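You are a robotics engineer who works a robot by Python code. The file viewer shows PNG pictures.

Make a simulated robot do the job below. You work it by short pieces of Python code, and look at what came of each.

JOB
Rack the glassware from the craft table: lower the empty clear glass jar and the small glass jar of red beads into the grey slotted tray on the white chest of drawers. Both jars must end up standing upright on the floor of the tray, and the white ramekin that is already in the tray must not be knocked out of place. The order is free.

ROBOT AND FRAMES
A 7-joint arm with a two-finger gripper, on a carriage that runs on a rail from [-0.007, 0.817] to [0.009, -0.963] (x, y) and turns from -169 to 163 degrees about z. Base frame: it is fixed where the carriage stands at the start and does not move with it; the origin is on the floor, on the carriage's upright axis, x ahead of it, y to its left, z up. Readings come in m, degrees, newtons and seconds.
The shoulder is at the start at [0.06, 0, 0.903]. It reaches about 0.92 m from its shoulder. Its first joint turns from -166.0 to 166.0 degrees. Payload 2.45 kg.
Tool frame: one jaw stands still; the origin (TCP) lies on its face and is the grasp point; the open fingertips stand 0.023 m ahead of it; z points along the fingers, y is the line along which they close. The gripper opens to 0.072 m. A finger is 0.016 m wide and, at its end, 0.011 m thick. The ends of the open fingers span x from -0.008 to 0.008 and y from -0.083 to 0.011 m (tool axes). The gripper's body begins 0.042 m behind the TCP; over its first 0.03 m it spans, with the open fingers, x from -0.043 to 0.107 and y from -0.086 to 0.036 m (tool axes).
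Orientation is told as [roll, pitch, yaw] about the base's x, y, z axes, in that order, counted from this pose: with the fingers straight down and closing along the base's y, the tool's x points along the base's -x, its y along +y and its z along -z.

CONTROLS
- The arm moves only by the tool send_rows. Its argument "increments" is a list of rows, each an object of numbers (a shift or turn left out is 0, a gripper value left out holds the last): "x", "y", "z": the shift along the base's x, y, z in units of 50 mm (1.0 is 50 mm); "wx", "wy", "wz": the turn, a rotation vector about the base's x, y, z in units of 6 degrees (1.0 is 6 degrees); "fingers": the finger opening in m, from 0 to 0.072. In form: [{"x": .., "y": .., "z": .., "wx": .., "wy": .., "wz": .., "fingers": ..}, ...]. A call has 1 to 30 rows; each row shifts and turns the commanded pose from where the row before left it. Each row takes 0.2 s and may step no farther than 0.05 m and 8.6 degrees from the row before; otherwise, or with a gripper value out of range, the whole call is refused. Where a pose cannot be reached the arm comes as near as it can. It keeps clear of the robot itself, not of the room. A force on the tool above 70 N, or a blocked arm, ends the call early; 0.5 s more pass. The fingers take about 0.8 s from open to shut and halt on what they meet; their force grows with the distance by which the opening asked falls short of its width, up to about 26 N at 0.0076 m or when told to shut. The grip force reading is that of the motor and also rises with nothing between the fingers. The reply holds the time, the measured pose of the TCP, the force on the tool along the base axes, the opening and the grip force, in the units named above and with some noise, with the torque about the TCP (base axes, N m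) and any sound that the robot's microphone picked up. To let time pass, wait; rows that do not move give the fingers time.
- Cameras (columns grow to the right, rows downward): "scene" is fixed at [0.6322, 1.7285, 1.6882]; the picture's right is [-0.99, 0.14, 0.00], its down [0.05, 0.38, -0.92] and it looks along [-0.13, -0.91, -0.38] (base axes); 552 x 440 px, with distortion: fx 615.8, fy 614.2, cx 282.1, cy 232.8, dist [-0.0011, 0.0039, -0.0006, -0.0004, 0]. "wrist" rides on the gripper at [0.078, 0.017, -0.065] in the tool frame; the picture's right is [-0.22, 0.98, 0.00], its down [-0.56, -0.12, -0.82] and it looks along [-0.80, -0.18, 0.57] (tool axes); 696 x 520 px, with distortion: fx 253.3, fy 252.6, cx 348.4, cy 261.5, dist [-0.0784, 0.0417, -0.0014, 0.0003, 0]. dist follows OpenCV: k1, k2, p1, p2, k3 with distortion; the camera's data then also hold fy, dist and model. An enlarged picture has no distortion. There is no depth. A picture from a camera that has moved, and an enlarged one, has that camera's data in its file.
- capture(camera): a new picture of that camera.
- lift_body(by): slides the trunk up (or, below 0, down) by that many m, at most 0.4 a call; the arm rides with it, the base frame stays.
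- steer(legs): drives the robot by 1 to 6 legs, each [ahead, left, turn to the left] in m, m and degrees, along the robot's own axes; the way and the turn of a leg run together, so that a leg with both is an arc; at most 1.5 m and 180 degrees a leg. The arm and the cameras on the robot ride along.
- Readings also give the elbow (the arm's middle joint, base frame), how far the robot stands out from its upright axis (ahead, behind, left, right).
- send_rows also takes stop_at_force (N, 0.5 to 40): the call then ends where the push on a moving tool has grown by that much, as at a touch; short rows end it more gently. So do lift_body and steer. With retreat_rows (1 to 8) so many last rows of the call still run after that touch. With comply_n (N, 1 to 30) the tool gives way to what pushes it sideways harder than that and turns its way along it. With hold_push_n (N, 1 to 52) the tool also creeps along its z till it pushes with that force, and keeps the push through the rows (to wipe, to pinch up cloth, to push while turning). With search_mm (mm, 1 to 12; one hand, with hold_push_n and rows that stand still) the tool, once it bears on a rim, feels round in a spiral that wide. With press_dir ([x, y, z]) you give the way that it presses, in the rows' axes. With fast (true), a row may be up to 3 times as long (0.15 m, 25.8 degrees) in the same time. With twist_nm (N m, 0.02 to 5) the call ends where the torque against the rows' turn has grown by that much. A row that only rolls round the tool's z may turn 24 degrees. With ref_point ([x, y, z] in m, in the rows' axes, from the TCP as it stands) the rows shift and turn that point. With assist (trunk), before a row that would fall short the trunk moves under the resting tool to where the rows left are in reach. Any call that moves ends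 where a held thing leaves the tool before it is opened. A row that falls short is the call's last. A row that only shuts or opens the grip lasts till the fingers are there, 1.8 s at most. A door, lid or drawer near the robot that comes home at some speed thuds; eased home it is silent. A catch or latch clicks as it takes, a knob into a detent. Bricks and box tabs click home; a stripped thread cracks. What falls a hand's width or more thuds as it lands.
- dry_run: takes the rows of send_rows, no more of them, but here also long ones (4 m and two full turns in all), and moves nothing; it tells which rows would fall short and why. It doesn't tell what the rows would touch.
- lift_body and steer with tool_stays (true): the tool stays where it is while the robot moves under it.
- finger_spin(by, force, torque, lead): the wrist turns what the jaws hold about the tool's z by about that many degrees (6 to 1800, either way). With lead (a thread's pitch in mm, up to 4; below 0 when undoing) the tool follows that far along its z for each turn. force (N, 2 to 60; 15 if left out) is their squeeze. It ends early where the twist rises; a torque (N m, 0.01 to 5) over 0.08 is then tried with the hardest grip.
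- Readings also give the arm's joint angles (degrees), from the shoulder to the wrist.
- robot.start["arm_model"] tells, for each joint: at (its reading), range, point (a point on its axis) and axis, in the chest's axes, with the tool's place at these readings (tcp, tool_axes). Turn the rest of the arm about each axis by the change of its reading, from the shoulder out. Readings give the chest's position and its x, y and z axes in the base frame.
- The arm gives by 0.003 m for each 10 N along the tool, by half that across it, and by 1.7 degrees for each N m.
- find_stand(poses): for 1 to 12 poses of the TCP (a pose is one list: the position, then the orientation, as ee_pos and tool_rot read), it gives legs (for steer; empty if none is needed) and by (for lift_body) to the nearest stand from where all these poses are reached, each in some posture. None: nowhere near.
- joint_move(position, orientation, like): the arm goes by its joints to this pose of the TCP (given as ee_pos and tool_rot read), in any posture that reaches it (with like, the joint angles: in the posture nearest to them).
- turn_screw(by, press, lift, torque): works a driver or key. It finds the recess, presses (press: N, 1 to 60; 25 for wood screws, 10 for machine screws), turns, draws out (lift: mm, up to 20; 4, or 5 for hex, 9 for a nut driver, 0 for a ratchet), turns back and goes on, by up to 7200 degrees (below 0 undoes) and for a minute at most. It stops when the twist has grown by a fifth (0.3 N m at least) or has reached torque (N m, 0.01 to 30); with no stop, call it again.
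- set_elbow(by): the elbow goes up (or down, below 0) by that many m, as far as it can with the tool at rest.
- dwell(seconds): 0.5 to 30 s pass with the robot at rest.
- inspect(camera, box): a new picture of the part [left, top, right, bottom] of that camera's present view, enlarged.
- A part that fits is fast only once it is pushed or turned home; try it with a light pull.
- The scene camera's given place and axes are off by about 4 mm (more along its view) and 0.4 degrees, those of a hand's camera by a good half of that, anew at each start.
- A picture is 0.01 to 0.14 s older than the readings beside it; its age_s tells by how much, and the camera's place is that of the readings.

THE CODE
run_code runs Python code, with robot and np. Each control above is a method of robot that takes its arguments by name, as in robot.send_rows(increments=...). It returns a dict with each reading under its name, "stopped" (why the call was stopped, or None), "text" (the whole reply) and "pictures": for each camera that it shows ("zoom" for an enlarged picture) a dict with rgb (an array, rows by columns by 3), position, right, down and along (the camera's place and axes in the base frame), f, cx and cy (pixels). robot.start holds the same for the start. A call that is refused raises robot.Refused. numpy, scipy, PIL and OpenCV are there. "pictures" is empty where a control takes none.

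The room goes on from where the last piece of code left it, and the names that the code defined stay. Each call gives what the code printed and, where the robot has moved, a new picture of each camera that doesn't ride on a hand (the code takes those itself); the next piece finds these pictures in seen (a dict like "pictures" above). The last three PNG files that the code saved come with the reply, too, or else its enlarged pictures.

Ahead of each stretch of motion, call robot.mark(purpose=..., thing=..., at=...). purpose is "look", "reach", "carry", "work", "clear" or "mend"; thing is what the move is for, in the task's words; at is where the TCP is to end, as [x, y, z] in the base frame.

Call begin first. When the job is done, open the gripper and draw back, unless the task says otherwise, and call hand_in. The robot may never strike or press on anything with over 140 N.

Request:
begin()

```text
The code runs in /workdir/runs/start0.
t: 0.0
ee_pos: [0.358, -0.4149, 1.2229]
tool_rot: [0.1, 0.0, -0.1]
force: [0.2, -0.3, -0.6]
torque: [-0.01, 0.01, 0.0]
finger_gap: 0.0719
gripper_force: 0.3
joint angles: [56.8, 28.5, 6.1, 38.4, -64.1, 149.0, -113.6]
elbow: [0.187, -0.1886, 1.2415]
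trunk travel left (down, up): [-0.386, 0.204]
robot x, y, heading: [0.0018, 0.0008, -0.4]
stands out: [0.419, 0.228, 1.028, 1.174]
chest position: [0.0008, 0.0001, 0.9022]
chest axes: [[1.0, 0.0, 0.0], [0.0, 1.0, 0.0], [0.0, 0.0, 1.0]]
at 0 s; pictures: scene
```

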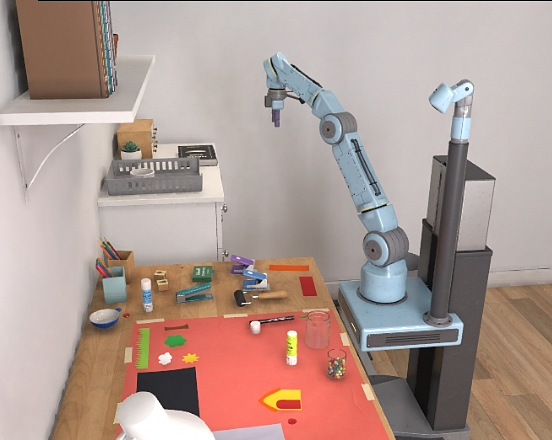

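```python
from PIL import Image
import cv2, json
print({k:v for k,v in robot.start.items() if k not in('pictures','text')})
def save(p,name,scale=1):
    im=Image.fromarray(p['rgb'])
    if scale!=1: im=im.resize((int(im.width*scale),int(im.height*scale)),Image.LANCZOS)
    im.save(name)
S0=robot.start['pictures']['scene']
print({k:v for k,v in S0.items() if k!='rgb'})
r=robot.inspect(camera='scene',box=[270,290,380,400]); Zj=r['pictures']['zoom']; save(Zj,'a.png')
print({k:v for k,v in Zj.items() if k!='rgb'},Zj['rgb'].shape)
r=robot.inspect(camera='scene',box=[90,110,240,230]); Zt=r['pictures']['zoom']; save(Zt,'b.png')
r=robot.capture(camera='wrist'); W0=r['pictures']['wrist']; save(W0,'c.png')
print({k:v for k,v in W0.items() if k!='rgb'})
```

```text
{'stopped': None, 't': 0.0, 'ee_pos': [0.358, -0.4149, 1.2229], 'tool_rot': [0.1, 0.0, -0.1], 'force': [0.2, -0.3, -0.6], 'torque': [-0.01, 0.01, 0.0], 'finger_gap': 0.0719, 'gripper_force': 0.3, 'joint angles': [56.8, 28.5, 6.1, 38.4, -64.1, 149.0, -113.6], 'elbow': [0.187, -0.1886, 1.2415], 'trunk travel left (down, up)': [-0.386, 0.204], 'robot x, y, heading': [0.0018, 0.0008, -0.4], 'stands out': [0.419, 0.228, 1.028, 1.174], 'chest position': [0.0008, 0.0001, 0.9022], 'chest axes': [[1.0, 0.0, 0.0], [0.0, 1.0, 0.0], [0.0, 0.0, 1.0]], 'arm_model': {'at': [56.82, 28.52, 6.12, 38.44, -64.09, 148.97, -113.55], 'range': [[-164.0, 164.0], [-84.0, 118.0], [-147.0, 147.0], [2.0, 147.0], [-164.0, 164.0], [-164.0, 164.0], [-172.0, 172.0]], 'point': [[0.06, 0.0, -0.1684], [0.06, 0.0, 0.0], [0.0918, -0.0486, 0.107], [0.1878, -0.1879, 0.3385], [0.2348, -0.2531, 0.4144], [0.3576, -0.4143, 0.501], [0.3577, -0.4143, 0.431]], 'axis': [[0.0, 0.0, -1.0], [0.837, 0.5472, 0.0], [0.2613, -0.3996, 0.8787], [0.781, 0.6225, 0.0509], [0.5573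, -0.7313, 0.3931], [0.7938, -0.3473, -0.4992], [0.0011, -0.0003, -1.0]], 'slides': [False, False, False, False, False, False, False], 'tcp': [0.3578, -0.4143, 0.3194], 'tool_axes': [[-1.0, 0.0015, -0.0011], [0.0015, 1.0, -0.0002], [0.0011, -0.0003, -1.0]]}}
{'position': array([0.6322, 1.7285, 1.6882]), 'right': array([-0.9907,  0.136 ,  0.    ]), 'down': array([ 0.0524,  0.3814, -0.9229]), 'along': array([-0.1255, -0.9144, -0.3849]), 'f': 615.8, 'cx': 282.1, 'cy': 232.8, 'fy': 614.2, 'dist': array([-0.0011,  0.0039, -0.0006, -0.0004,  0.    ]), 'model': 'radial', 'age_s': 0.048}
{'position': array([0.6322, 1.7285, 1.6882]), 'right': array([-0.9907,  0.136 ,  0.    ]), 'down': array([ 0.0524,  0.3814, -0.9229]), 'along': array([-0.1255, -0.9144, -0.3849]), 'f': 2470.8, 'cx': 103.6, 'cy': -230.2, 'age_s': 0.048} (443, 552, 3)
{'position': array([ 0.2796, -0.3961,  1.2871]), 'right': array([2.189e-01, 9.757e-01, 2.000e-04]), 'down': array([ 0.5595, -0.1257,  0.8192]), 'along': array([ 0.7994, -0.1792, -0.5735]), 'f': 253.3, 'cx': 348.4, 'cy': 261.5, 'fy': 252.6, 'dist': array([-0.0784,  0.0417, -0.0014,  0.0003,  0.    ]), 'model': 'radial', 'age_s': 0.047}
at 0 s; pictures: a.png, b.png, c.png
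```

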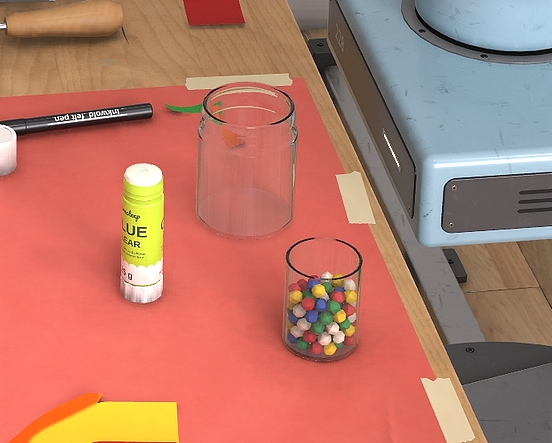

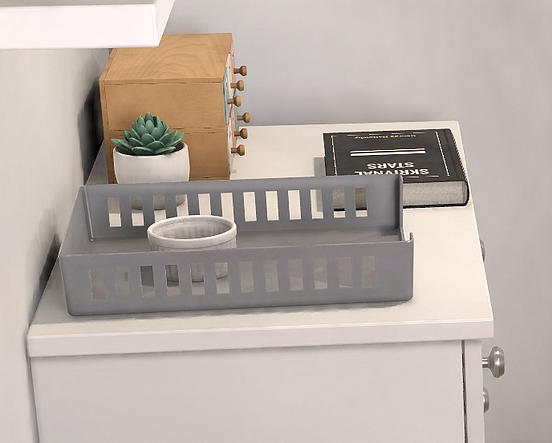

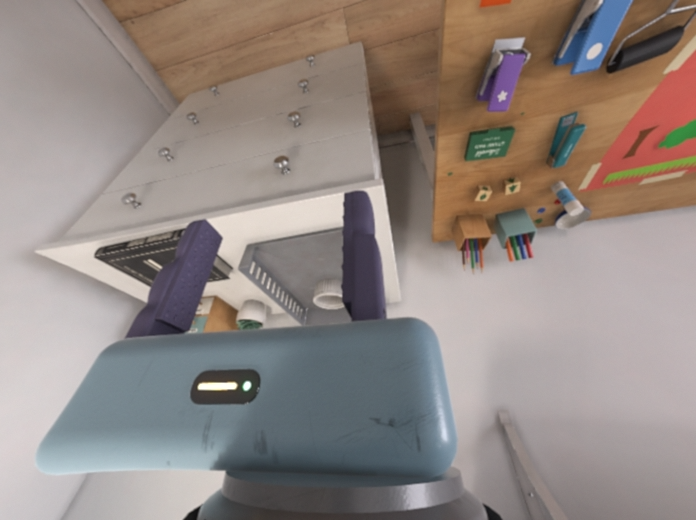

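```python
for n,b in zip('abc',[[80,230,230,350],[190,240,340,360],[60,290,400,440]]):
    r=robot.inspect(camera='scene',box=b); save(r['pictures']['zoom'],n+'.png',1.5)
```

```text
at 0 s; pictures: a.png, b.png, c.png
```

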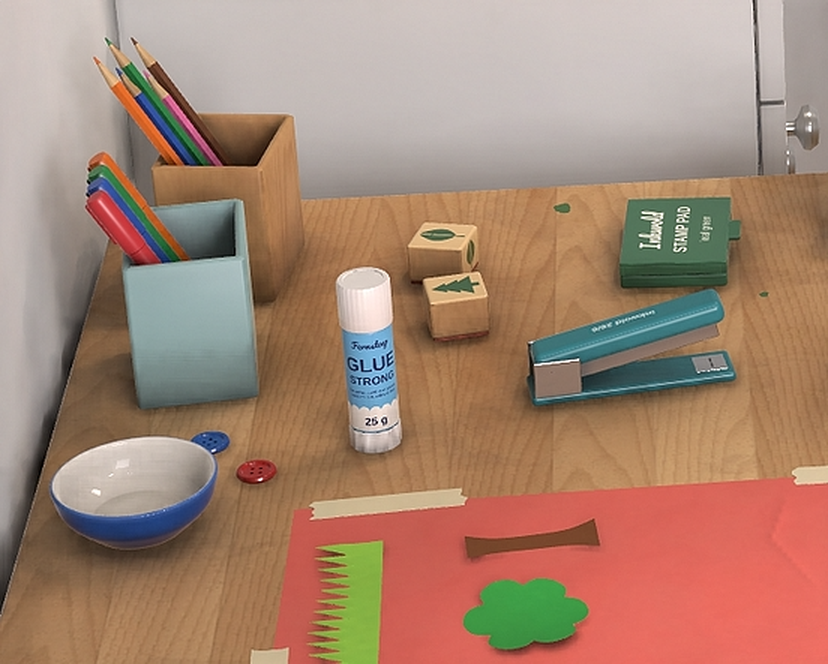

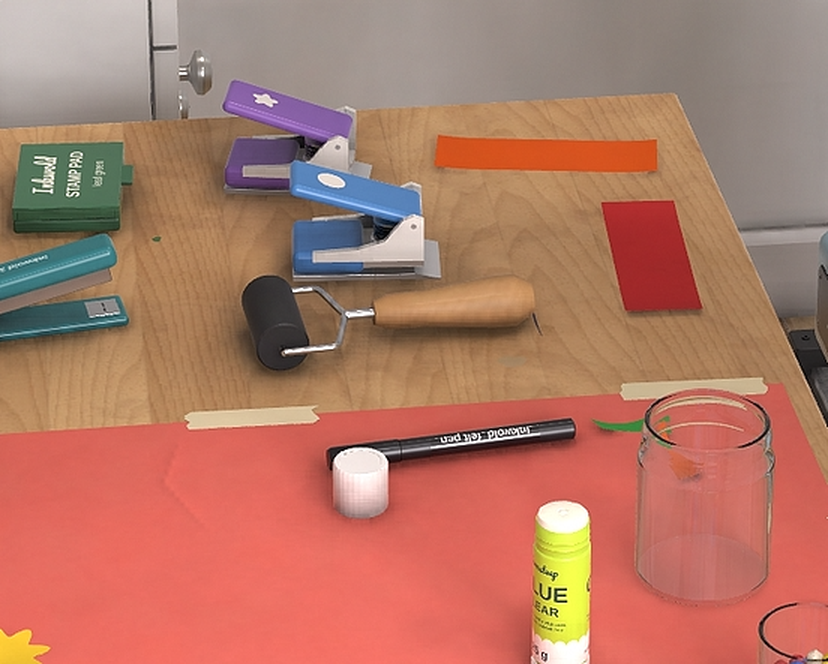

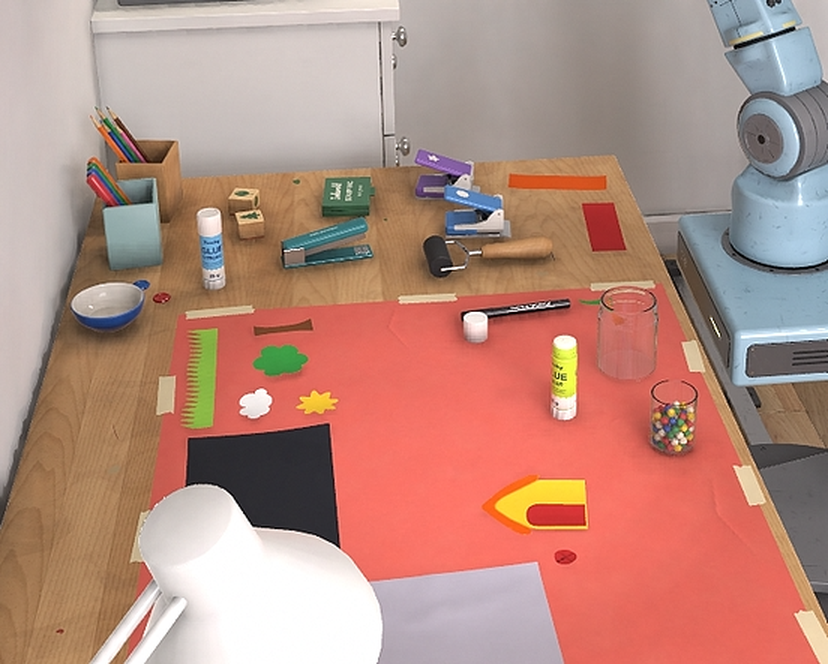

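```python
def ray(p,u,v):
    f=p['f']; fy=p.get('fy',f)
    if 'dist' in p and p['dist'] is not None:
        K=np.array([[f,0,p['cx']],[0,fy,p['cy']],[0,0,1.]])
        x,y=cv2.undistortPointsIter(np.array([[[u,v]]],float),K,np.array(p['dist'],float),None,None,(3,100,1e-9))[0,0]
    else: x=(u-p['cx'])/f; y=(v-p['cy'])/fy
    d=x*np.array(p['right'])+y*np.array(p['down'])+np.array(p['along'])
    return np.array(p['position'],float),d/np.linalg.norm(d)
def proj(p,X):
    X=np.atleast_2d(X)-np.array(p['position'])
    c=np.stack([X@p['right'],X@p['down'],X@p['along']],1)
    x=c[:,0]/c[:,2]; y=c[:,1]/c[:,2]
    if 'dist' in p and p['dist'] is not None:
        k1,k2,p1,p2,k3=p['dist']; r2=x*x+y*y; s=1+k1*r2+k2*r2*r2
        x,y=x*s+2*p1*x*y+p2*(r2+2*x*x), y*s+p1*(r2+2*y*y)+2*p2*x*y
    return np.stack([p['f']*x+p['cx'],p.get('fy',p['f'])*y+p['cy']],1)
def onz(p,u,v,z):
    o,d=ray(p,u,v); return o+d*(z-o[2])/d[2]
def tri(*obs):
    A=np.zeros((3,3));b=np.zeros(3);R=[]
    for p,u,v in obs:
        o,d=ray(p,u,v);M=np.eye(3)-np.outer(d,d);A+=M;b+=M@o;R.append((o,M))
    X=np.linalg.solve(A,b)
    return X.round(4),[round(float(np.linalg.norm(M@(X-o))),4) for o,M in R]
def zoom(cam,box,name,scale=1):
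    p=robot.inspect(camera=cam,box=box)['pictures']['zoom']; save(p,name,scale); return p
Wa=zoom('wrist',[420,90,660,270],'a.png')
Wb=zoom('wrist',[220,170,420,330],'b.png')
Sa=zoom('scene',[80,230,230,350],'c.png')
print(Wa['rgb'].shape,Wb['rgb'].shape,Sa['rgb'].shape)
```

```text
(517, 696, 3) (517, 696, 3) (443, 552, 3)
at 0 s; pictures: a.png, b.png, c.png
```

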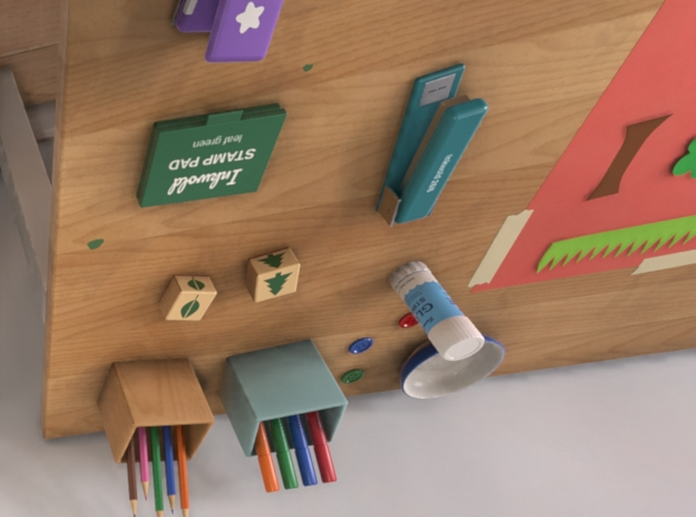

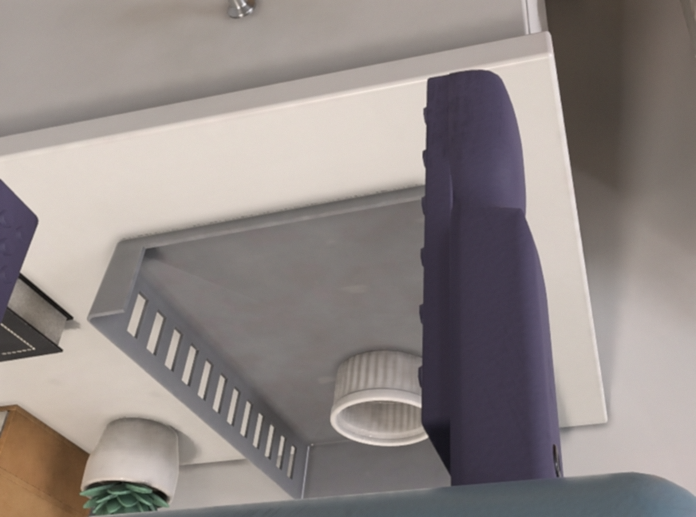

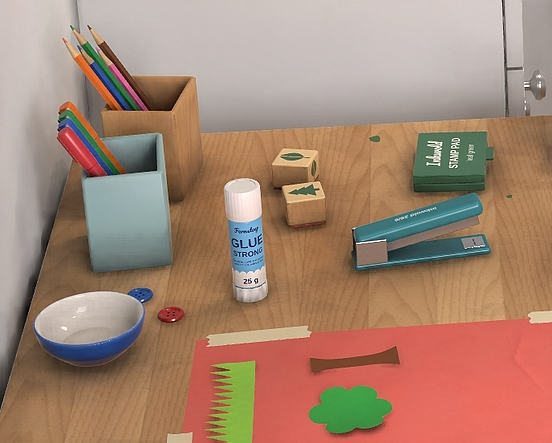

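```python
print('ink1',tri((Wa,96,244),(Sa,374.5,138.5)))
print('ink2',tri((Wa,308,68),(Sa,509.5,196)))
print('blue button',tri((Wa,361,345),(Sa,140,294)))
print('brown corner',tri((Wa,673,114),(Sa,399,363.5)), tri((Wa,586,199),(Sa,310,358)))
print('chest corner front',tri((Wb,553,52),(Zt,493,319)))
print('chest corner back',tri((Wb,607,423),(Zt,27,336)))
print('tray far-front top corner',tri((Wb,89,319),(Zt,402,175)))
print('tray far-back top corner',tri((Wb,300,498),(Zt,83,186)))
print('ramekin rim centre',tri((Wb,385,417),(Zt,192,230)))
Zt2=zoom('scene',[160,145,230,205],'a.png',1.5)
Zt3=zoom('scene',[98,145,168,205],'b.png',1.5)
Zs=zoom('scene',[0,20,220,200],'c.png',1.5)
```

```text
ink1 (array([ 0.7134, -0.2311,  0.7502]), [0.0026, 0.0026])
ink2 (array([ 0.5923, -0.0982,  0.7496]), [0.0017, 0.0017])
blue button (array([0.8993, 0.0471, 0.7529]), [0.0042, 0.0042])
brown corner (array([0.6886, 0.1807, 0.7518]), [0.003, 0.003]) (array([0.7573, 0.1638, 0.7518]), [0.0035, 0.0035])
chest corner front (array([ 0.5526, -0.3979,  0.9478]), [0.0011, 0.0011])
chest corner back (array([ 0.9987, -0.394 ,  0.9505]), [0.0035, 0.0035])
tray far-front top corner (array([ 0.6355, -0.6998,  1.0148]), [0.0003, 0.0003])
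tray far-back top corner (array([ 0.9731, -0.6914,  1.0122]), [0.0055, 0.0055])
ramekin rim centre (array([ 0.8517, -0.5722,  0.996 ]), [0.0038, 0.0038])
at 0 s; pictures: a.png, b.png, c.png
```

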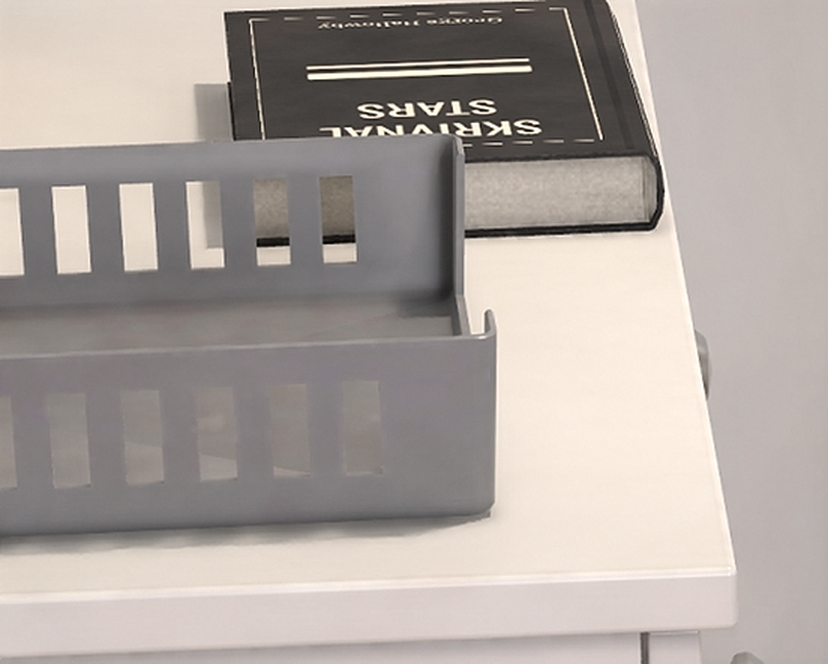

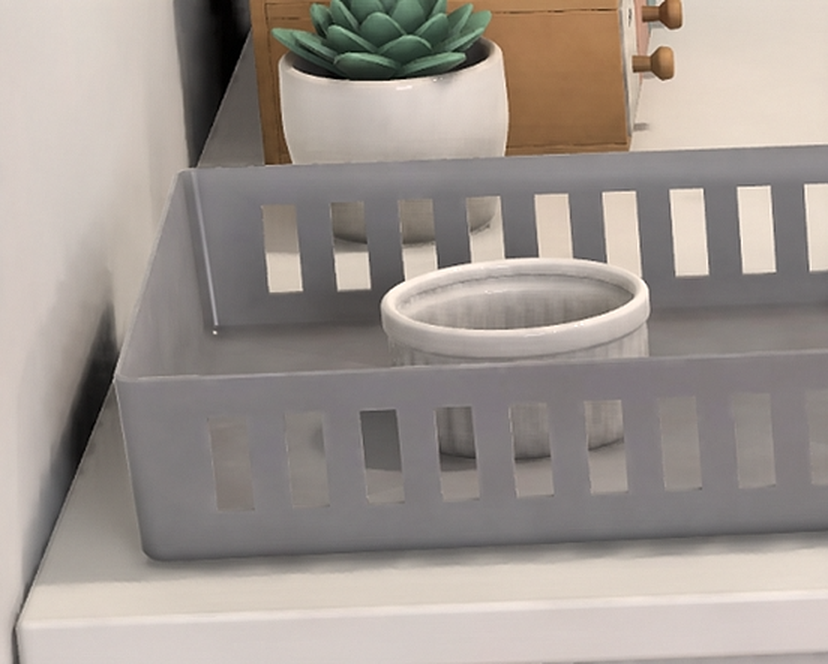

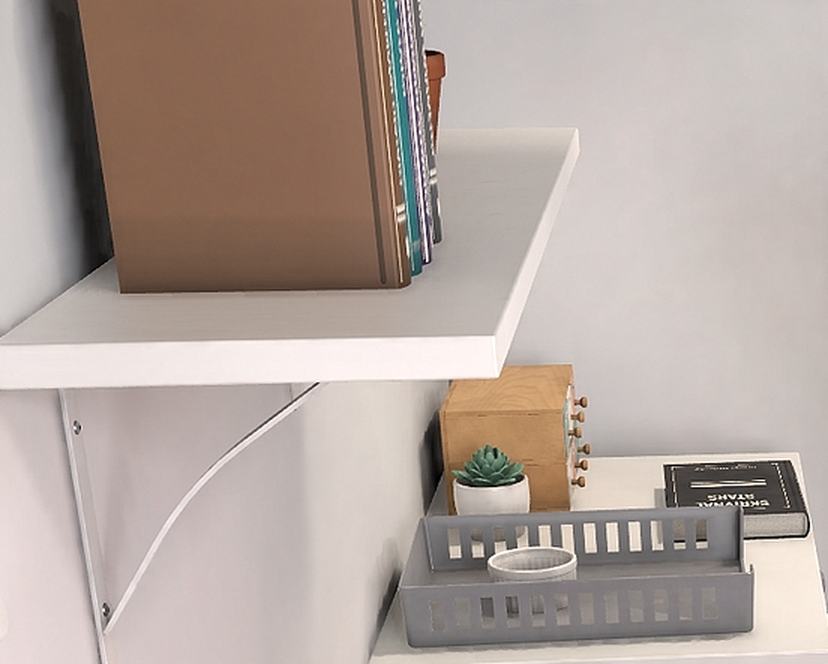

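```python
print('bracket',tri((W0,503,412),(Zs,105/1.5,636/1.5)))
print('tray near front bottom',onz(Zt2,493/1.5,512/1.5,0.95),'top',onz(Zt2,495/1.5,337/1.5,1.014))
print('tray near back bottom',onz(Zt3,145/1.5,560/1.5,0.95),'top',onz(Zt3,116/1.5,378/1.5,1.014))
J1=zoom('scene',[295,305,345,355],'a.png',2)
J2=zoom('scene',[315,342,360,385],'b.png',2)
print(J1['rgb'].shape,J2['rgb'].shape,J1['f'],J2['f'])
```

```text
bracket (array([ 1.1618, -0.1238,  1.1669]), [0.0784, 0.0784])
tray near front bottom [ 0.63108232 -0.46398998  0.95      ] top [ 0.62739913 -0.4550702   1.014     ]
tray near back bottom [ 0.9692678  -0.46086851  0.95      ] top [ 0.97127041 -0.45716759  1.014     ]
(443, 552, 3) (443, 552, 3) 5436.4 6319.4
at 0 s; pictures: a.png, b.png
```

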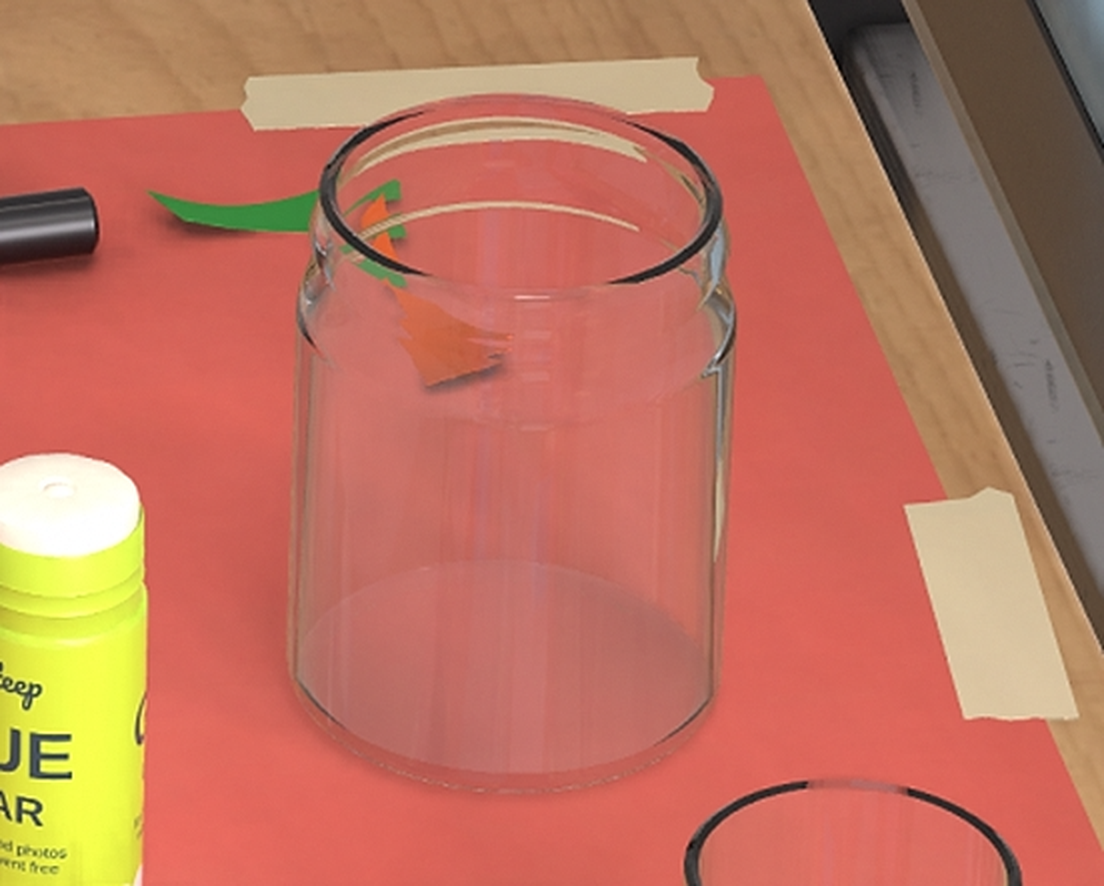

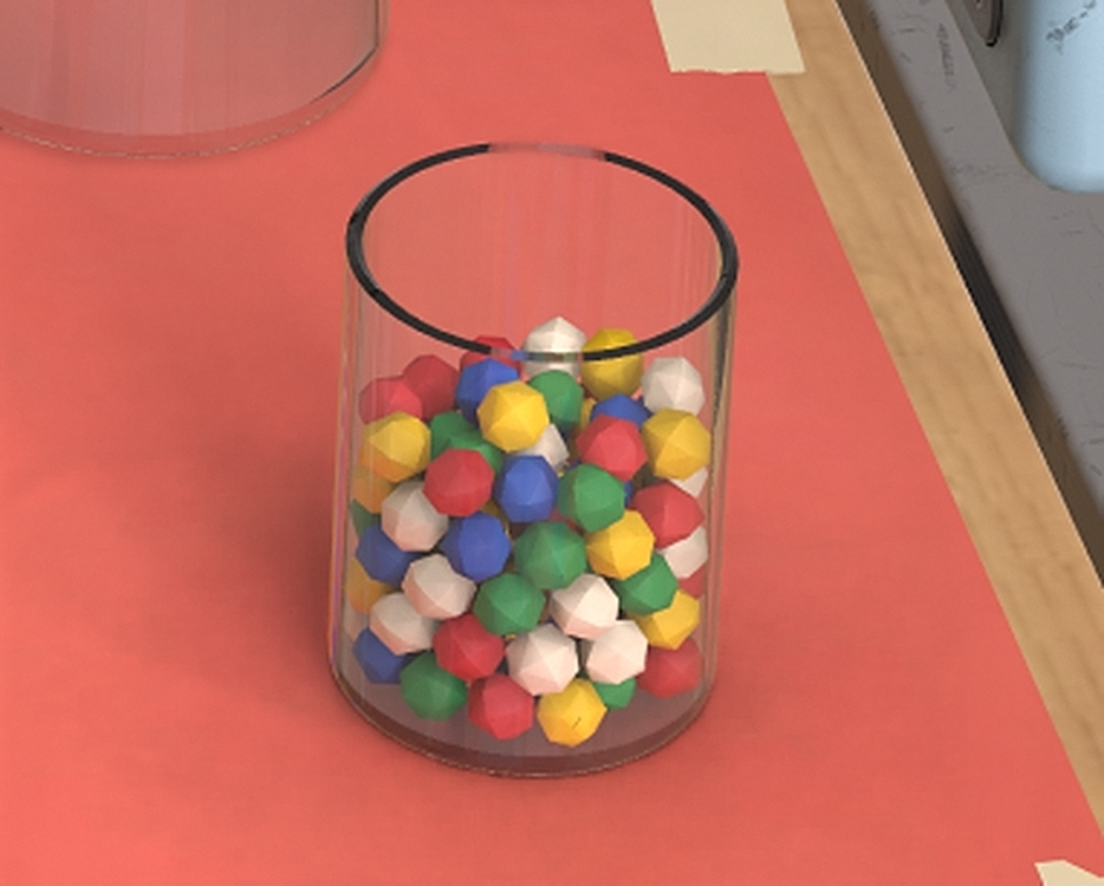

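```python
from scipy.optimize import least_squares
th=np.linspace(0,2*np.pi,720)
def circ(x,y,z,r): return np.stack([x+r*np.cos(th),y+r*np.sin(th),z+0*th],1)
def ext(p,c):
    q=proj(p,c); return np.array([q[:,0].min(),q[:,0].max(),q[:,1].min(),q[:,1].max()])
ZT=0.751
def f1(a):
    x,y,rb,h,rt=a
    b=ext(J1,circ(x,y,ZT+0.002,rb))*2; t=ext(J1,circ(x,y,ZT+h,rt))*2
    return np.r_[b[[0,1,3]]-[287,721,792],t-[320,724,94,296]]
s=least_squares(f1,[0.3,0.2,0.035,0.09,0.03]);print(s.x,s.fun)
def f2(a):
    x,y,rb,h,rt=a
    b=ext(J2,circ(x,y,ZT+0.001,rb))*2; t=ext(J2,circ(x,y,ZT+h,rt))*2
    return np.r_[b[[0,1,3]]-[329,715,777],t-[346,739,142,364]]
s=least_squares(f2,[0.3,0.2,0.035,0.09,0.03]);print(s.x,s.fun)
print('glue',onz(Zj,141,292,ZT))
print('table edge',onz(J1,808/2,0,0.75),onz(Zj,465,395,0.75))
print('shelf: bracket wall x=1.0')
for p,u,v in [(W0,503,412),(Zs,105/1.5,636/1.5),(Zs,0,340/1.5),(Zs,110/1.5,258/1.5)]:
    o,d=ray(p,u,v);print(o+d*(1.01-o[0])/d[0])
```

```text
[0.33820992 0.30440973 0.03384938 0.08769143 0.03078911] [ 2.90737211  2.81323485  0.14540818 -2.05650695 -3.55170422 -1.5789788
  1.38323911]
[0.31804904 0.4519525  0.02384255 0.06093173 0.02391409] [ 2.01977988  1.91463938  0.1571944  -1.87552809 -2.00070039 -0.20109991
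  0.04059054]
glue [0.42305619 0.38442652 0.751     ]
table edge [0.24486812 0.09703151 0.75      ] [0.24208528 0.51787354 0.75      ]
shelf: bracket wall x=1.0
[ 1.01       -0.19081315  1.24987578]
[1.01       0.39761218 1.25486952]
[1.01       0.49321236 1.44888383]
[1.01       0.25619828 1.45128954]
at 0 s; pictures: none, as the robot has not moved
```

```python
from scipy.spatial.transform import Rotation as Ro
P1=zoom('scene',[320,240,480,370],'a.png',2)
AM=robot.start['arm_model']
def fk(q,chest):
    R=np.eye(3);t=np.zeros(3);pts=[]
    for i in range(7):
        ax=np.array(AM['axis'][i]);ax=ax/np.linalg.norm(ax);p=np.array(AM['point'][i])
        pts.append(R@p+t+chest)
        Ri=Ro.from_rotvec(ax*np.radians(q[i]-AM['at'][i])).as_matrix()
        t=t+R@(p-Ri@p);R=R@Ri
    return R@np.array(AM['tcp'])+t+chest,R@np.array(AM['tool_axes']).T,np.array(pts)
R0=np.diag([-1.,1,-1])
def Rt(rpy): return Ro.from_euler('xyz',rpy,degrees=True).as_matrix()@R0
lo,hi=np.array(AM['range']).T
def ik(p,rpy,chest,q0):
    q0=np.clip(q0,lo+.01,hi-.01)
    def f(q):
        P,R,_=fk(q,chest); return np.r_[(P-p)*1000,Ro.from_matrix(R@Rt(rpy).T).as_rotvec()*300,(q-q0)*0.005,q[2]*0.005]
    s=least_squares(f,q0,bounds=(lo,hi)); return s.x,np.abs(s.fun[:6]).max()
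q=np.array(AM['at'])
c0=np.array([0,0,.903]);c1=np.array([0.003,-0.33,1.09])
for p,y,c in [([.35,0,1.1],0,c0),([.318,.484,.89],0,c0),([.318,.484,.8],0,c0),([.318,.154,.99],0,c1),([.5,-.25,1.1],45,c1),([.676,-.625,1.09],90,c1),([.676,-.625,1.0],90,c1),([.5,-.2,1.1],90,c1),([.302,.304,.92],90,c1),([.302,.304,.82],90,c1),([.666,-.53,1.13],90,c1),([.666,-.53,1.03],90,c1)]:
    q,e=ik(np.array(p),[0,0,y],c,q);print(p,y,q.round(0),round(e,2),fk(q,c)[2][3].round(2))
print(robot.find_stand(poses=[[.676,-.625,1.09,0,0,90],[.676,-.625,1.0,0,0,90],[.302,.304,.82,0,0,90],[.666,-.53,1.13,0,0,90]])['text'])
for z in (0.55,0.58,0.6,0.62,0.65,0.7): print(z,proj(P1,[0.06,0,z])*2)
```

```text
[0.35, 0, 1.1] 0 [ 34. -12.  27. 112. -23.  94. -36.] 0.0 [0.03 0.04 1.31]
[0.318, 0.484, 0.89] 0 [-52.  35.  15.  90. -29.  67.  52.] 0.0 [0.21 0.21 1.22]
[0.318, 0.484, 0.8] 0 [-55.  41.  10.  95. -23.  53.  56.] 0.0 [0.22 0.25 1.18]
[0.318, 0.154, 0.99] 0 [-57.  41.   8.  95. -21.  52.  54.] 0.0 [ 0.22 -0.08  1.37]
[0.5, -0.25, 1.1] 45 [ -6.  20.   6. 110. -18.  59. -48.] 0.0 [ 0.23 -0.31  1.46]
[0.676, -0.625, 1.09] 90 [  28.   55.    6.   45.  -34.   96. -143.] 0.0 [ 0.38 -0.49  1.29]
[0.676, -0.625, 1.0] 90 [  28.   59.    5.   54.  -27.   80. -136.] 0.0 [ 0.39 -0.5   1.27]
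[0.5, -0.2, 1.1] 90 [-10.  21.   9. 108. -20.  60. -86.] 0.0 [ 0.24 -0.29  1.46]
[0.302, 0.304, 0.92] 90 [-68.  64.   3.  58. -22.  69. -38.] 0.0 [0.2  0.02 1.24]
[0.302, 0.304, 0.82] 90 [-68.  73.   2.  55. -19.  61. -36.] 0.0 [0.21 0.04 1.17]
[0.666, -0.53, 1.13] 90 [  18.   44.   -1.   60.  -26.   91. -135.] 0.0 [ 0.36 -0.43  1.35]
[0.666, -0.53, 1.03] 90 [  18.   49.    0.   69.  -21.   73. -129.] 0.0 [ 0.38 -0.43  1.33]
legs: None
by: None
0.55 [[414.49566242 673.30408428]]
0.58 [[418.18097338 621.64365232]]
0.6 [[420.66067594 586.88335496]]
0.62 [[423.15887981 551.86370742]]
0.65 [[426.94133108 498.84156944]]
0.7 [[433.34091241 409.1326849 ]]
at 0 s; pictures: scene, a.png
```

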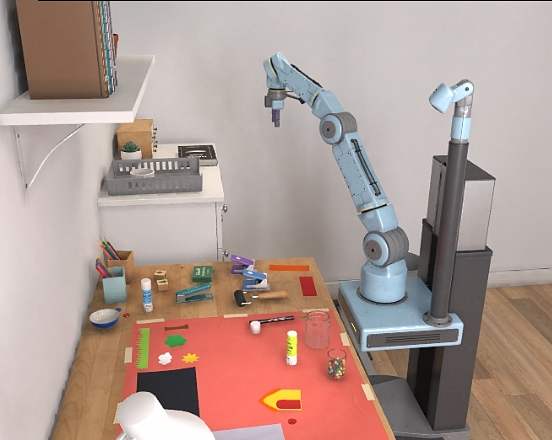

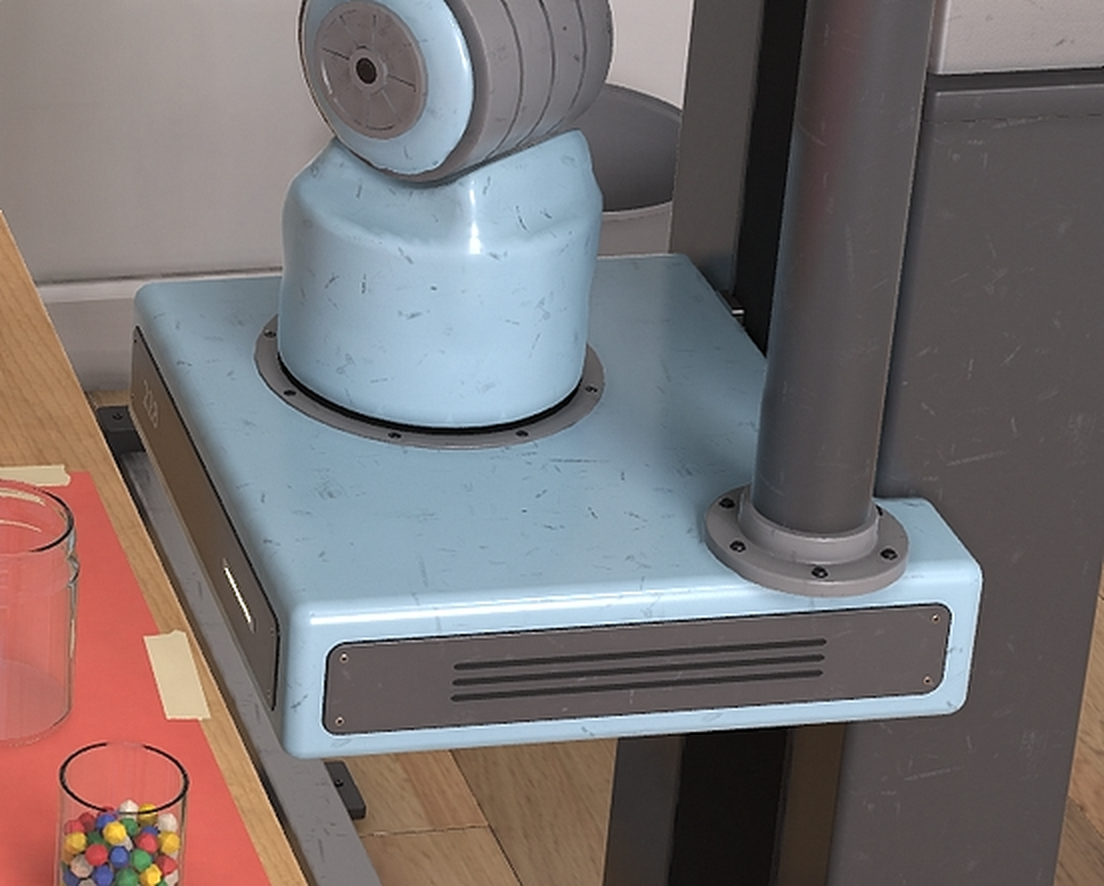

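```python
print('platform',onz(P1,135/2,290/2,0.73),onz(P1,288/2,615/2,0.73))
cur=np.array(robot.start['ee_pos'])
def longrows(wps,p0,y0):
    rows=[];p=np.array(p0);y=y0
    for P,Y in wps:
        d=(np.array(P)-p)/0.05; rows.append(dict(x=d[0],y=d[1],z=d[2],wz=(Y-y)/6));p=np.array(P);y=Y
    return rows
sh=c0-c1
w=[(np.array(p)+sh,y) for p,y in [([.676,-.625,1.09],90),([.676,-.625,1.0],90),([.676,-.625,1.09],90),([.302,.304,.92],90),([.302,.304,.82],90),([.302,.304,.92],90),([.666,-.53,1.13],90),([.666,-.53,1.03],90)]]
print(robot.dry_run(increments=longrows(w,cur,0))['text'])
print(robot.dry_run(increments=longrows([([.35,0,1.1],0),([.318,.484,.89],0),([.318,.484,.8],0)],cur,0))['text'])
for P in [[.676,-.625,1.09,0,0,90],[.302,.304,.82,0,0,90],[.666,-.53,1.13,0,0,90]]:
    print(robot.find_stand(poses=[P])['text'])
```

```text
platform [ 0.1898115  -0.08679213  0.73      ] [0.19150749 0.22070903 0.73      ]
every row is in reach
every row is in reach
legs: [[0.0049, -0.5318, 0.0]]
by: 0.2
legs: []
by: 0.0
legs: [[0.0042, -0.4534, 0.0]]
by: 0.2
at 0 s; pictures: scene
```

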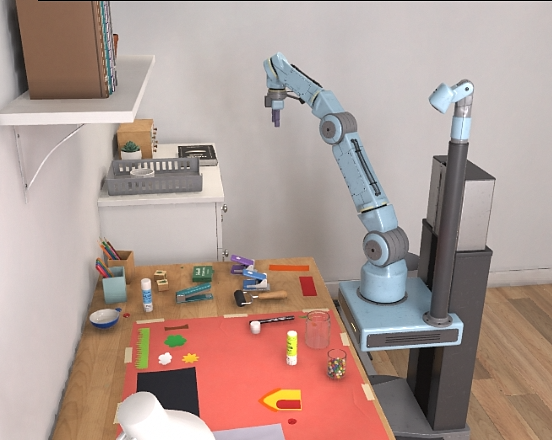

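```python
from math import comb
def bez(P,n=600):
    P=np.array(P,float);k=len(P)-1;t=np.linspace(0,1,n)[:,None]
    return sum(comb(k,i)*t**i*(1-t)**(k-i)*P[i] for i in range(k+1))
def path_rows(C,n,dyaw=0,ramp=(4,5),fingers=None,rot=None):
    L=np.r_[0,np.cumsum(np.linalg.norm(np.diff(C,axis=0),axis=1))]
    i=np.arange(n)+0.5
    v=np.minimum(1,np.minimum(i/ramp[0],(n-i)/ramp[1])); s=np.r_[0,np.cumsum(v)]/v.sum()
    X=np.stack([np.interp(s*L[-1],L,C[:,k]) for k in range(3)],1)
    rv=np.array([0,0,dyaw],float) if rot is None else np.array(rot,float)
    rows=[]
    for j in range(n):
        d=(X[j+1]-X[j])/0.05; w=rv*(s[j+1]-s[j])/6
        row=dict(x=float(d[0]),y=float(d[1]),z=float(d[2]),wx=float(w[0]),wy=float(w[1]),wz=float(w[2]))
        if fingers is not None: row['fingers']=fingers
        rows.append(row)
    return rows,X
def show(r):
    for k in ['stopped','t','ee_pos','tool_rot','force','torque','finger_gap','gripper_force','joint angles','chest position','robot x, y, heading']: print(k,r.get(k),end='; ')
    print({k:v for k,v in r.items() if 'sound' in k or 'heard' in k})
def mx(rows): return max(np.linalg.norm([r.get('x',0),r.get('y',0),r.get('z',0)]) for r in rows)
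tgt=np.array([.318,.484,.885])
rows,X=path_rows(bez([cur,[.35,0.05,1.12],[.32,.47,1.02],tgt]),27,dyaw=0.1)
print(mx(rows),X[-9:].round(3)); d=robot.dry_run(increments=rows)['text'];print(d)
assert mx(rows)<1 and 'every row' in d
robot.mark(purpose='reach',thing='small glass jar of beads',at=[.318,.478,.795])
r=robot.send_rows(increments=rows);show(r);print(r['pictures'].keys())
W1=robot.capture(camera='wrist')['pictures']['wrist'];save(W1,'a.png',1.5)
```

```text
0.8764524317070883 [[0.33  0.303 1.029]
 [0.328 0.343 1.012]
 [0.325 0.382 0.992]
 [0.323 0.42  0.969]
 [0.321 0.45  0.945]
 [0.319 0.47  0.921]
 [0.318 0.48  0.902]
 [0.318 0.483 0.889]
 [0.318 0.484 0.885]]
every row is in reach
stopped None; t 6.0; ee_pos [0.3164, 0.483, 0.8857]; tool_rot [0.1, 0.0, -0.1]; force [-0.2, -0.2, 0.7]; torque [0.02, 0.01, -0.02]; finger_gap 0.0719; gripper_force 0.0; joint angles [-30.2, 44.2, 52.7, 90.4, -59.4, 76.3, 70.5]; chest position [0.0008, 0.0001, 0.902]; robot x, y, heading [0.0018, 0.0008, -0.4]; {}
dict_keys([])
at 6 s; pictures: scene, a.png
```

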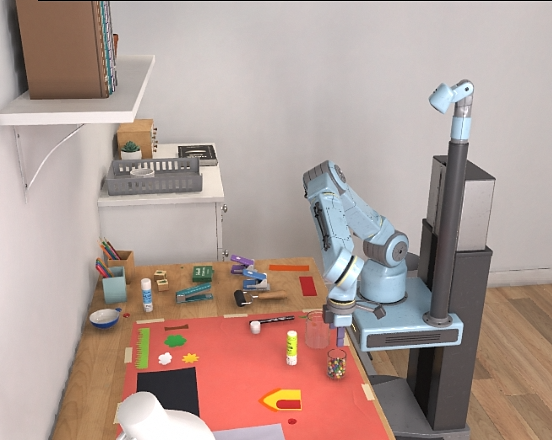

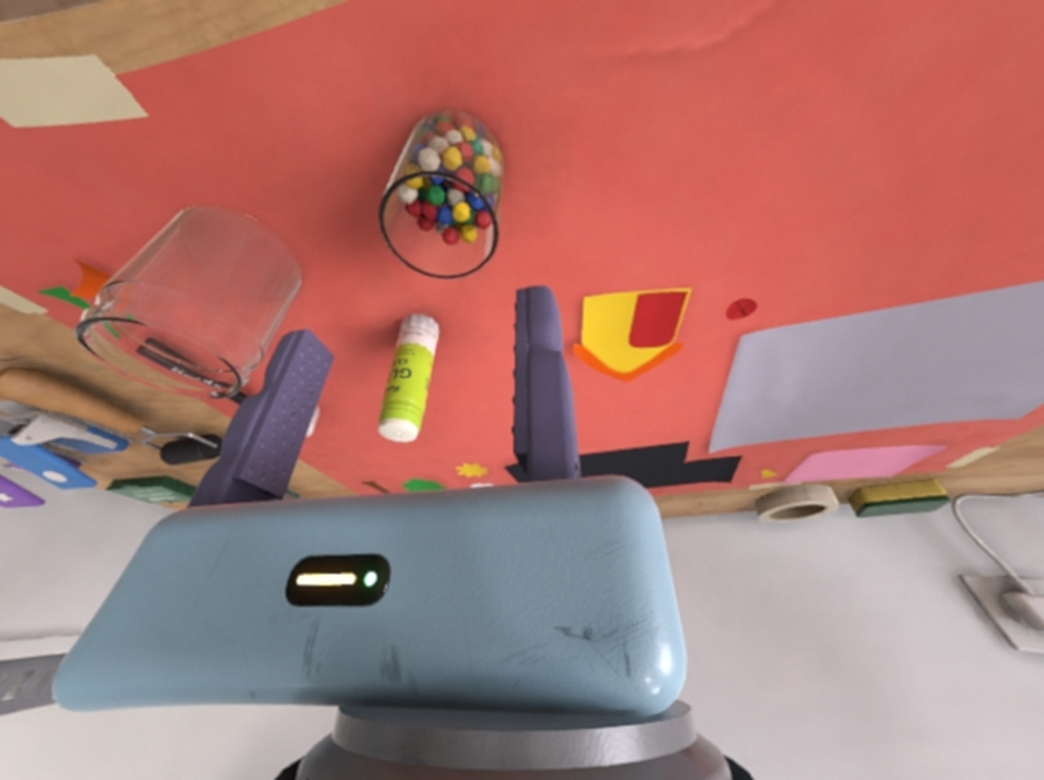

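```python
r1=r
def overlay(p,name,curves,scale=1.5,pts=None):
    im=np.array(Image.fromarray(p['rgb']).resize((int(p['rgb'].shape[1]*scale),int(p['rgb'].shape[0]*scale)),Image.LANCZOS))
    for c in curves:
        for u,v in (proj(p,c)[::max(1,len(c)//60)]+.5)*scale-.5:
            if abs(u)<1e4 and abs(v)<1e4: cv2.circle(im,(int(round(u)),int(round(v))),1,(0,255,255),-1)
    Image.fromarray(im).save(name)
def toolpts(r,P): return np.array(P)@Rt(r['tool_rot']).T+np.array(r['ee_pos'])
def seg(a,b,n=15): return np.linspace(a,b,n)
def fingers(r):
    g=r['finger_gap'];C=[]
    for y,y2 in ((0,.011),(-g,-g-.011)):
        C+=[seg([.008,y,.023],[-.008,y,.023]),seg([.008,y,.023],[.008,y2,.023]),seg([.008,y,.023],[.008,y,-.02]),seg([-.008,y,.023],[-.008,y,-.02])]
    return [toolpts(r,c) for c in C]
W1a=zoom('wrist',[220,60,380,200],'a.png',1.5)
W1b=zoom('wrist',[30,120,220,280],'b.png',1.5)
W1c=zoom('wrist',[130,170,400,340],'c.png',1.5)
overlay(W1a,'a.png',[circ(.318,.452,.751,.024),circ(.318,.452,.812,.024)])
overlay(W1b,'b.png',[circ(.3382,.3044,.753,.034),circ(.3382,.3044,.8387,.0308)])
overlay(W1c,'c.png',fingers(r1))
print(W1['position'])
```

```text
[0.2399 0.5013 0.9489]
at 6 s; pictures: a.png, b.png, c.png
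```

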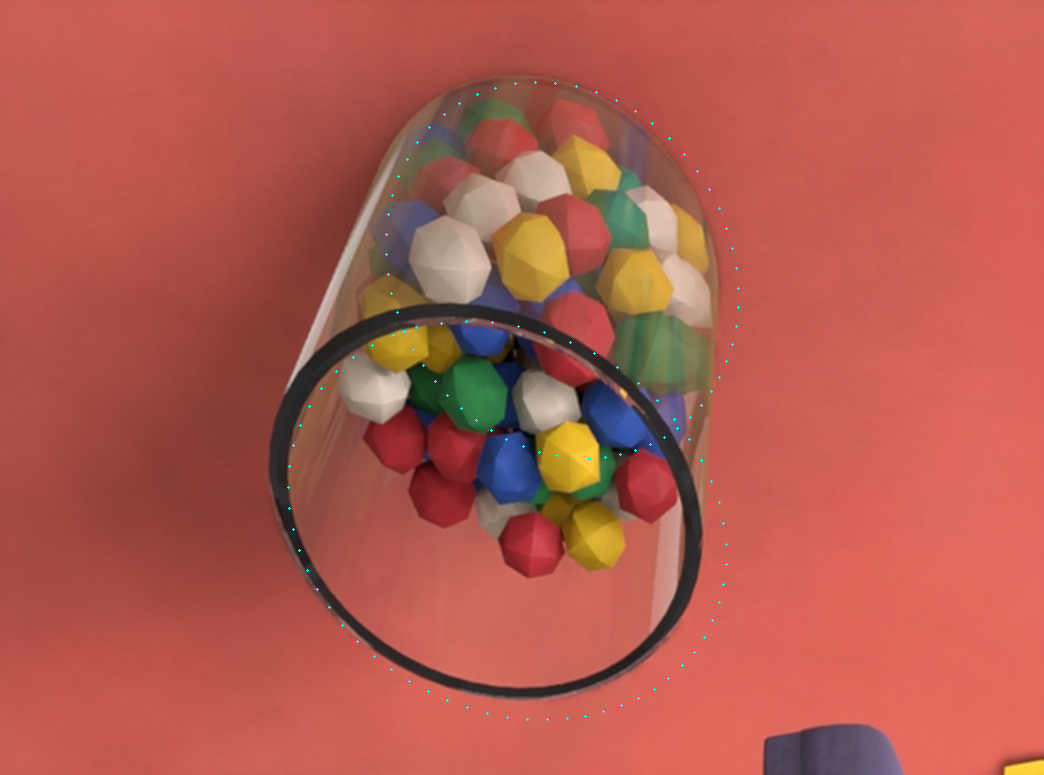

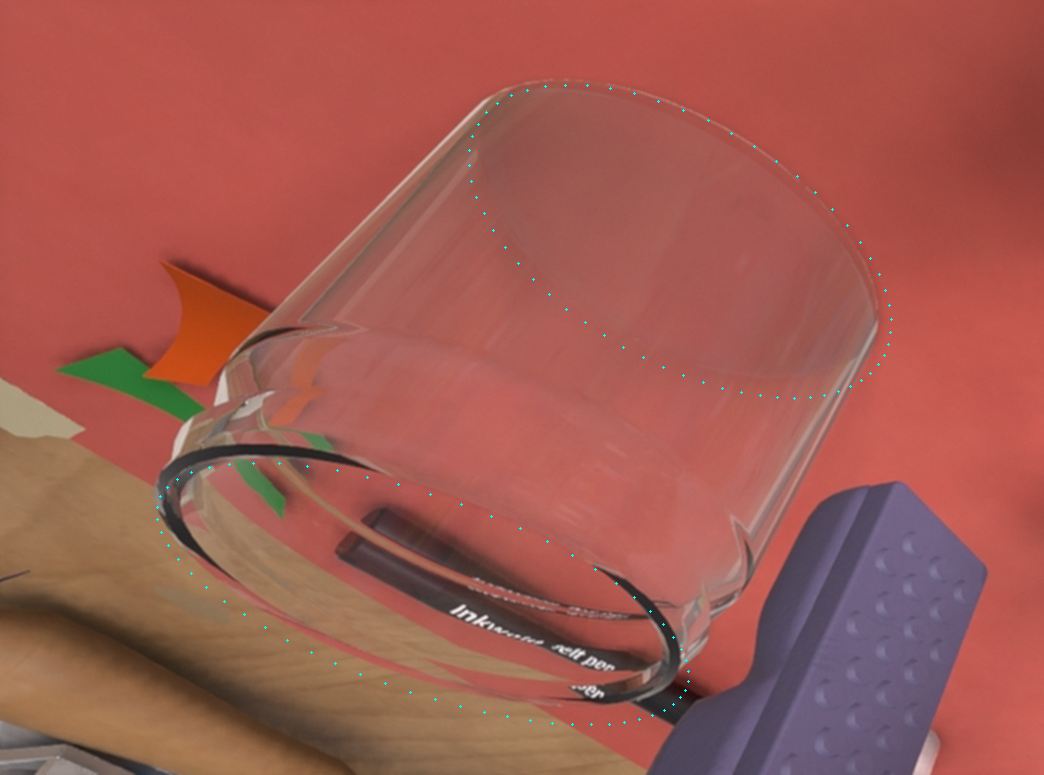

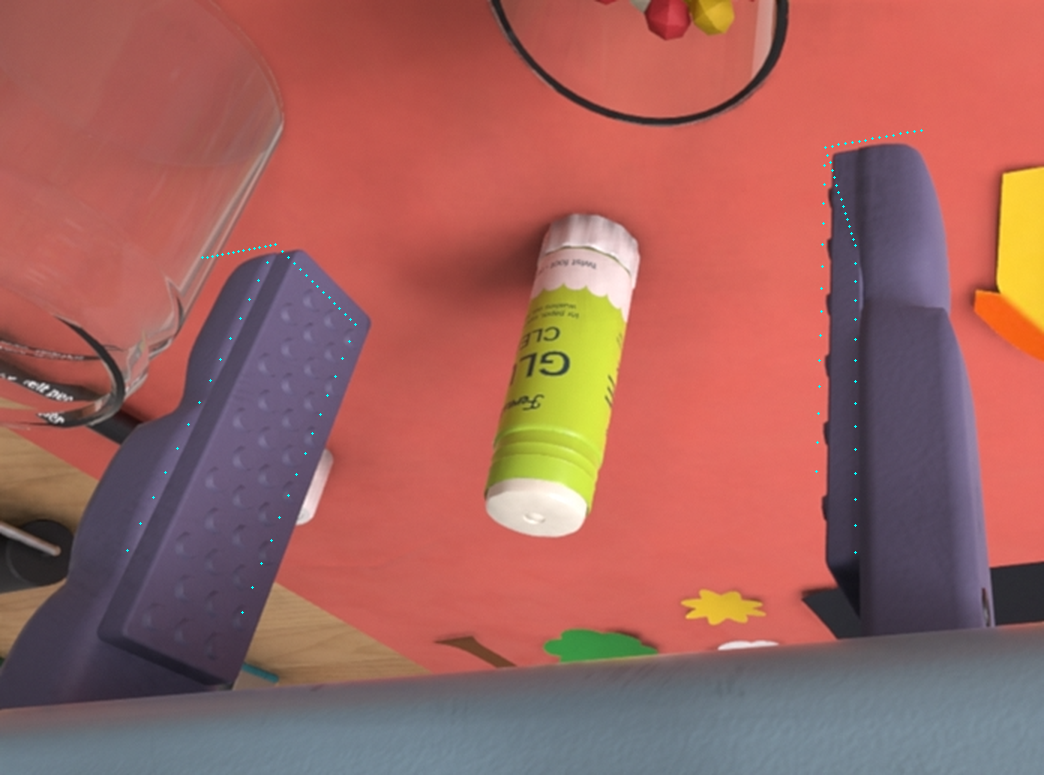

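```python
def px(P,s=1.5): return (np.array(P,float)+.5)/s-.5
def fitcirc(p,P,z):
    Q=np.array([onz(p,u,v,z) for u,v in P])[:,:2]
    s=least_squares(lambda a:np.linalg.norm(Q-a[:2],axis=1)-a[2],np.r_[Q.mean(0),.03]);return s.x.round(4),round(float(s.fun.std()),5)
rim2=px([(269,470),(300,372),(365,318),(450,303),(550,325),(640,392),(703,530),(680,620),(610,680),(525,699),(420,675),(330,605),(285,535)])
for z in (.808,.810,.812,.814):print(z,fitcirc(W1a,rim2,z))
rim1=px([(157,492),(180,456),(250,444),(330,452),(610,568),(660,612),(681,660),(655,697),(590,703),(220,570),(175,535),(330,637)])
for z in (.832,.834,.836,.838,.84):print(z,fitcirc(W1b,rim1,z))
# fingertip corners in tool frame, as seen
for u,v in px([(832,153),(299,248),(372,323)]):
    X=onz(W1c,u,v,W1c['position'][2]-0.065-0.023);print((X-W1c['position']+[-.078,.017,.065]).round(4))
```

```text
0.808 (array([0.3174, 0.4493, 0.0239]), 0.00014)
0.81 (array([0.3163, 0.45  , 0.0236]), 0.00014)
0.812 (array([0.3152, 0.4508, 0.0232]), 0.00014)
0.814 (array([0.3141, 0.4515, 0.0229]), 0.00013)
0.832 (array([0.34  , 0.2971, 0.031 ]), 0.00065)
0.834 (array([0.3383, 0.3006, 0.0305]), 0.00064)
0.836 (array([0.3366, 0.3041, 0.03  ]), 0.00063)
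0.838 (array([0.3349, 0.3076, 0.0294]), 0.00062)
0.84 (array([0.3331, 0.3111, 0.0289]), 0.00061)
[-0.007 -0.001 -0.023]
[-0.0071 -0.0724 -0.023 ]
[ 0.0083 -0.0724 -0.023 ]
at 6 s; pictures: none, as the robot has not moved
```

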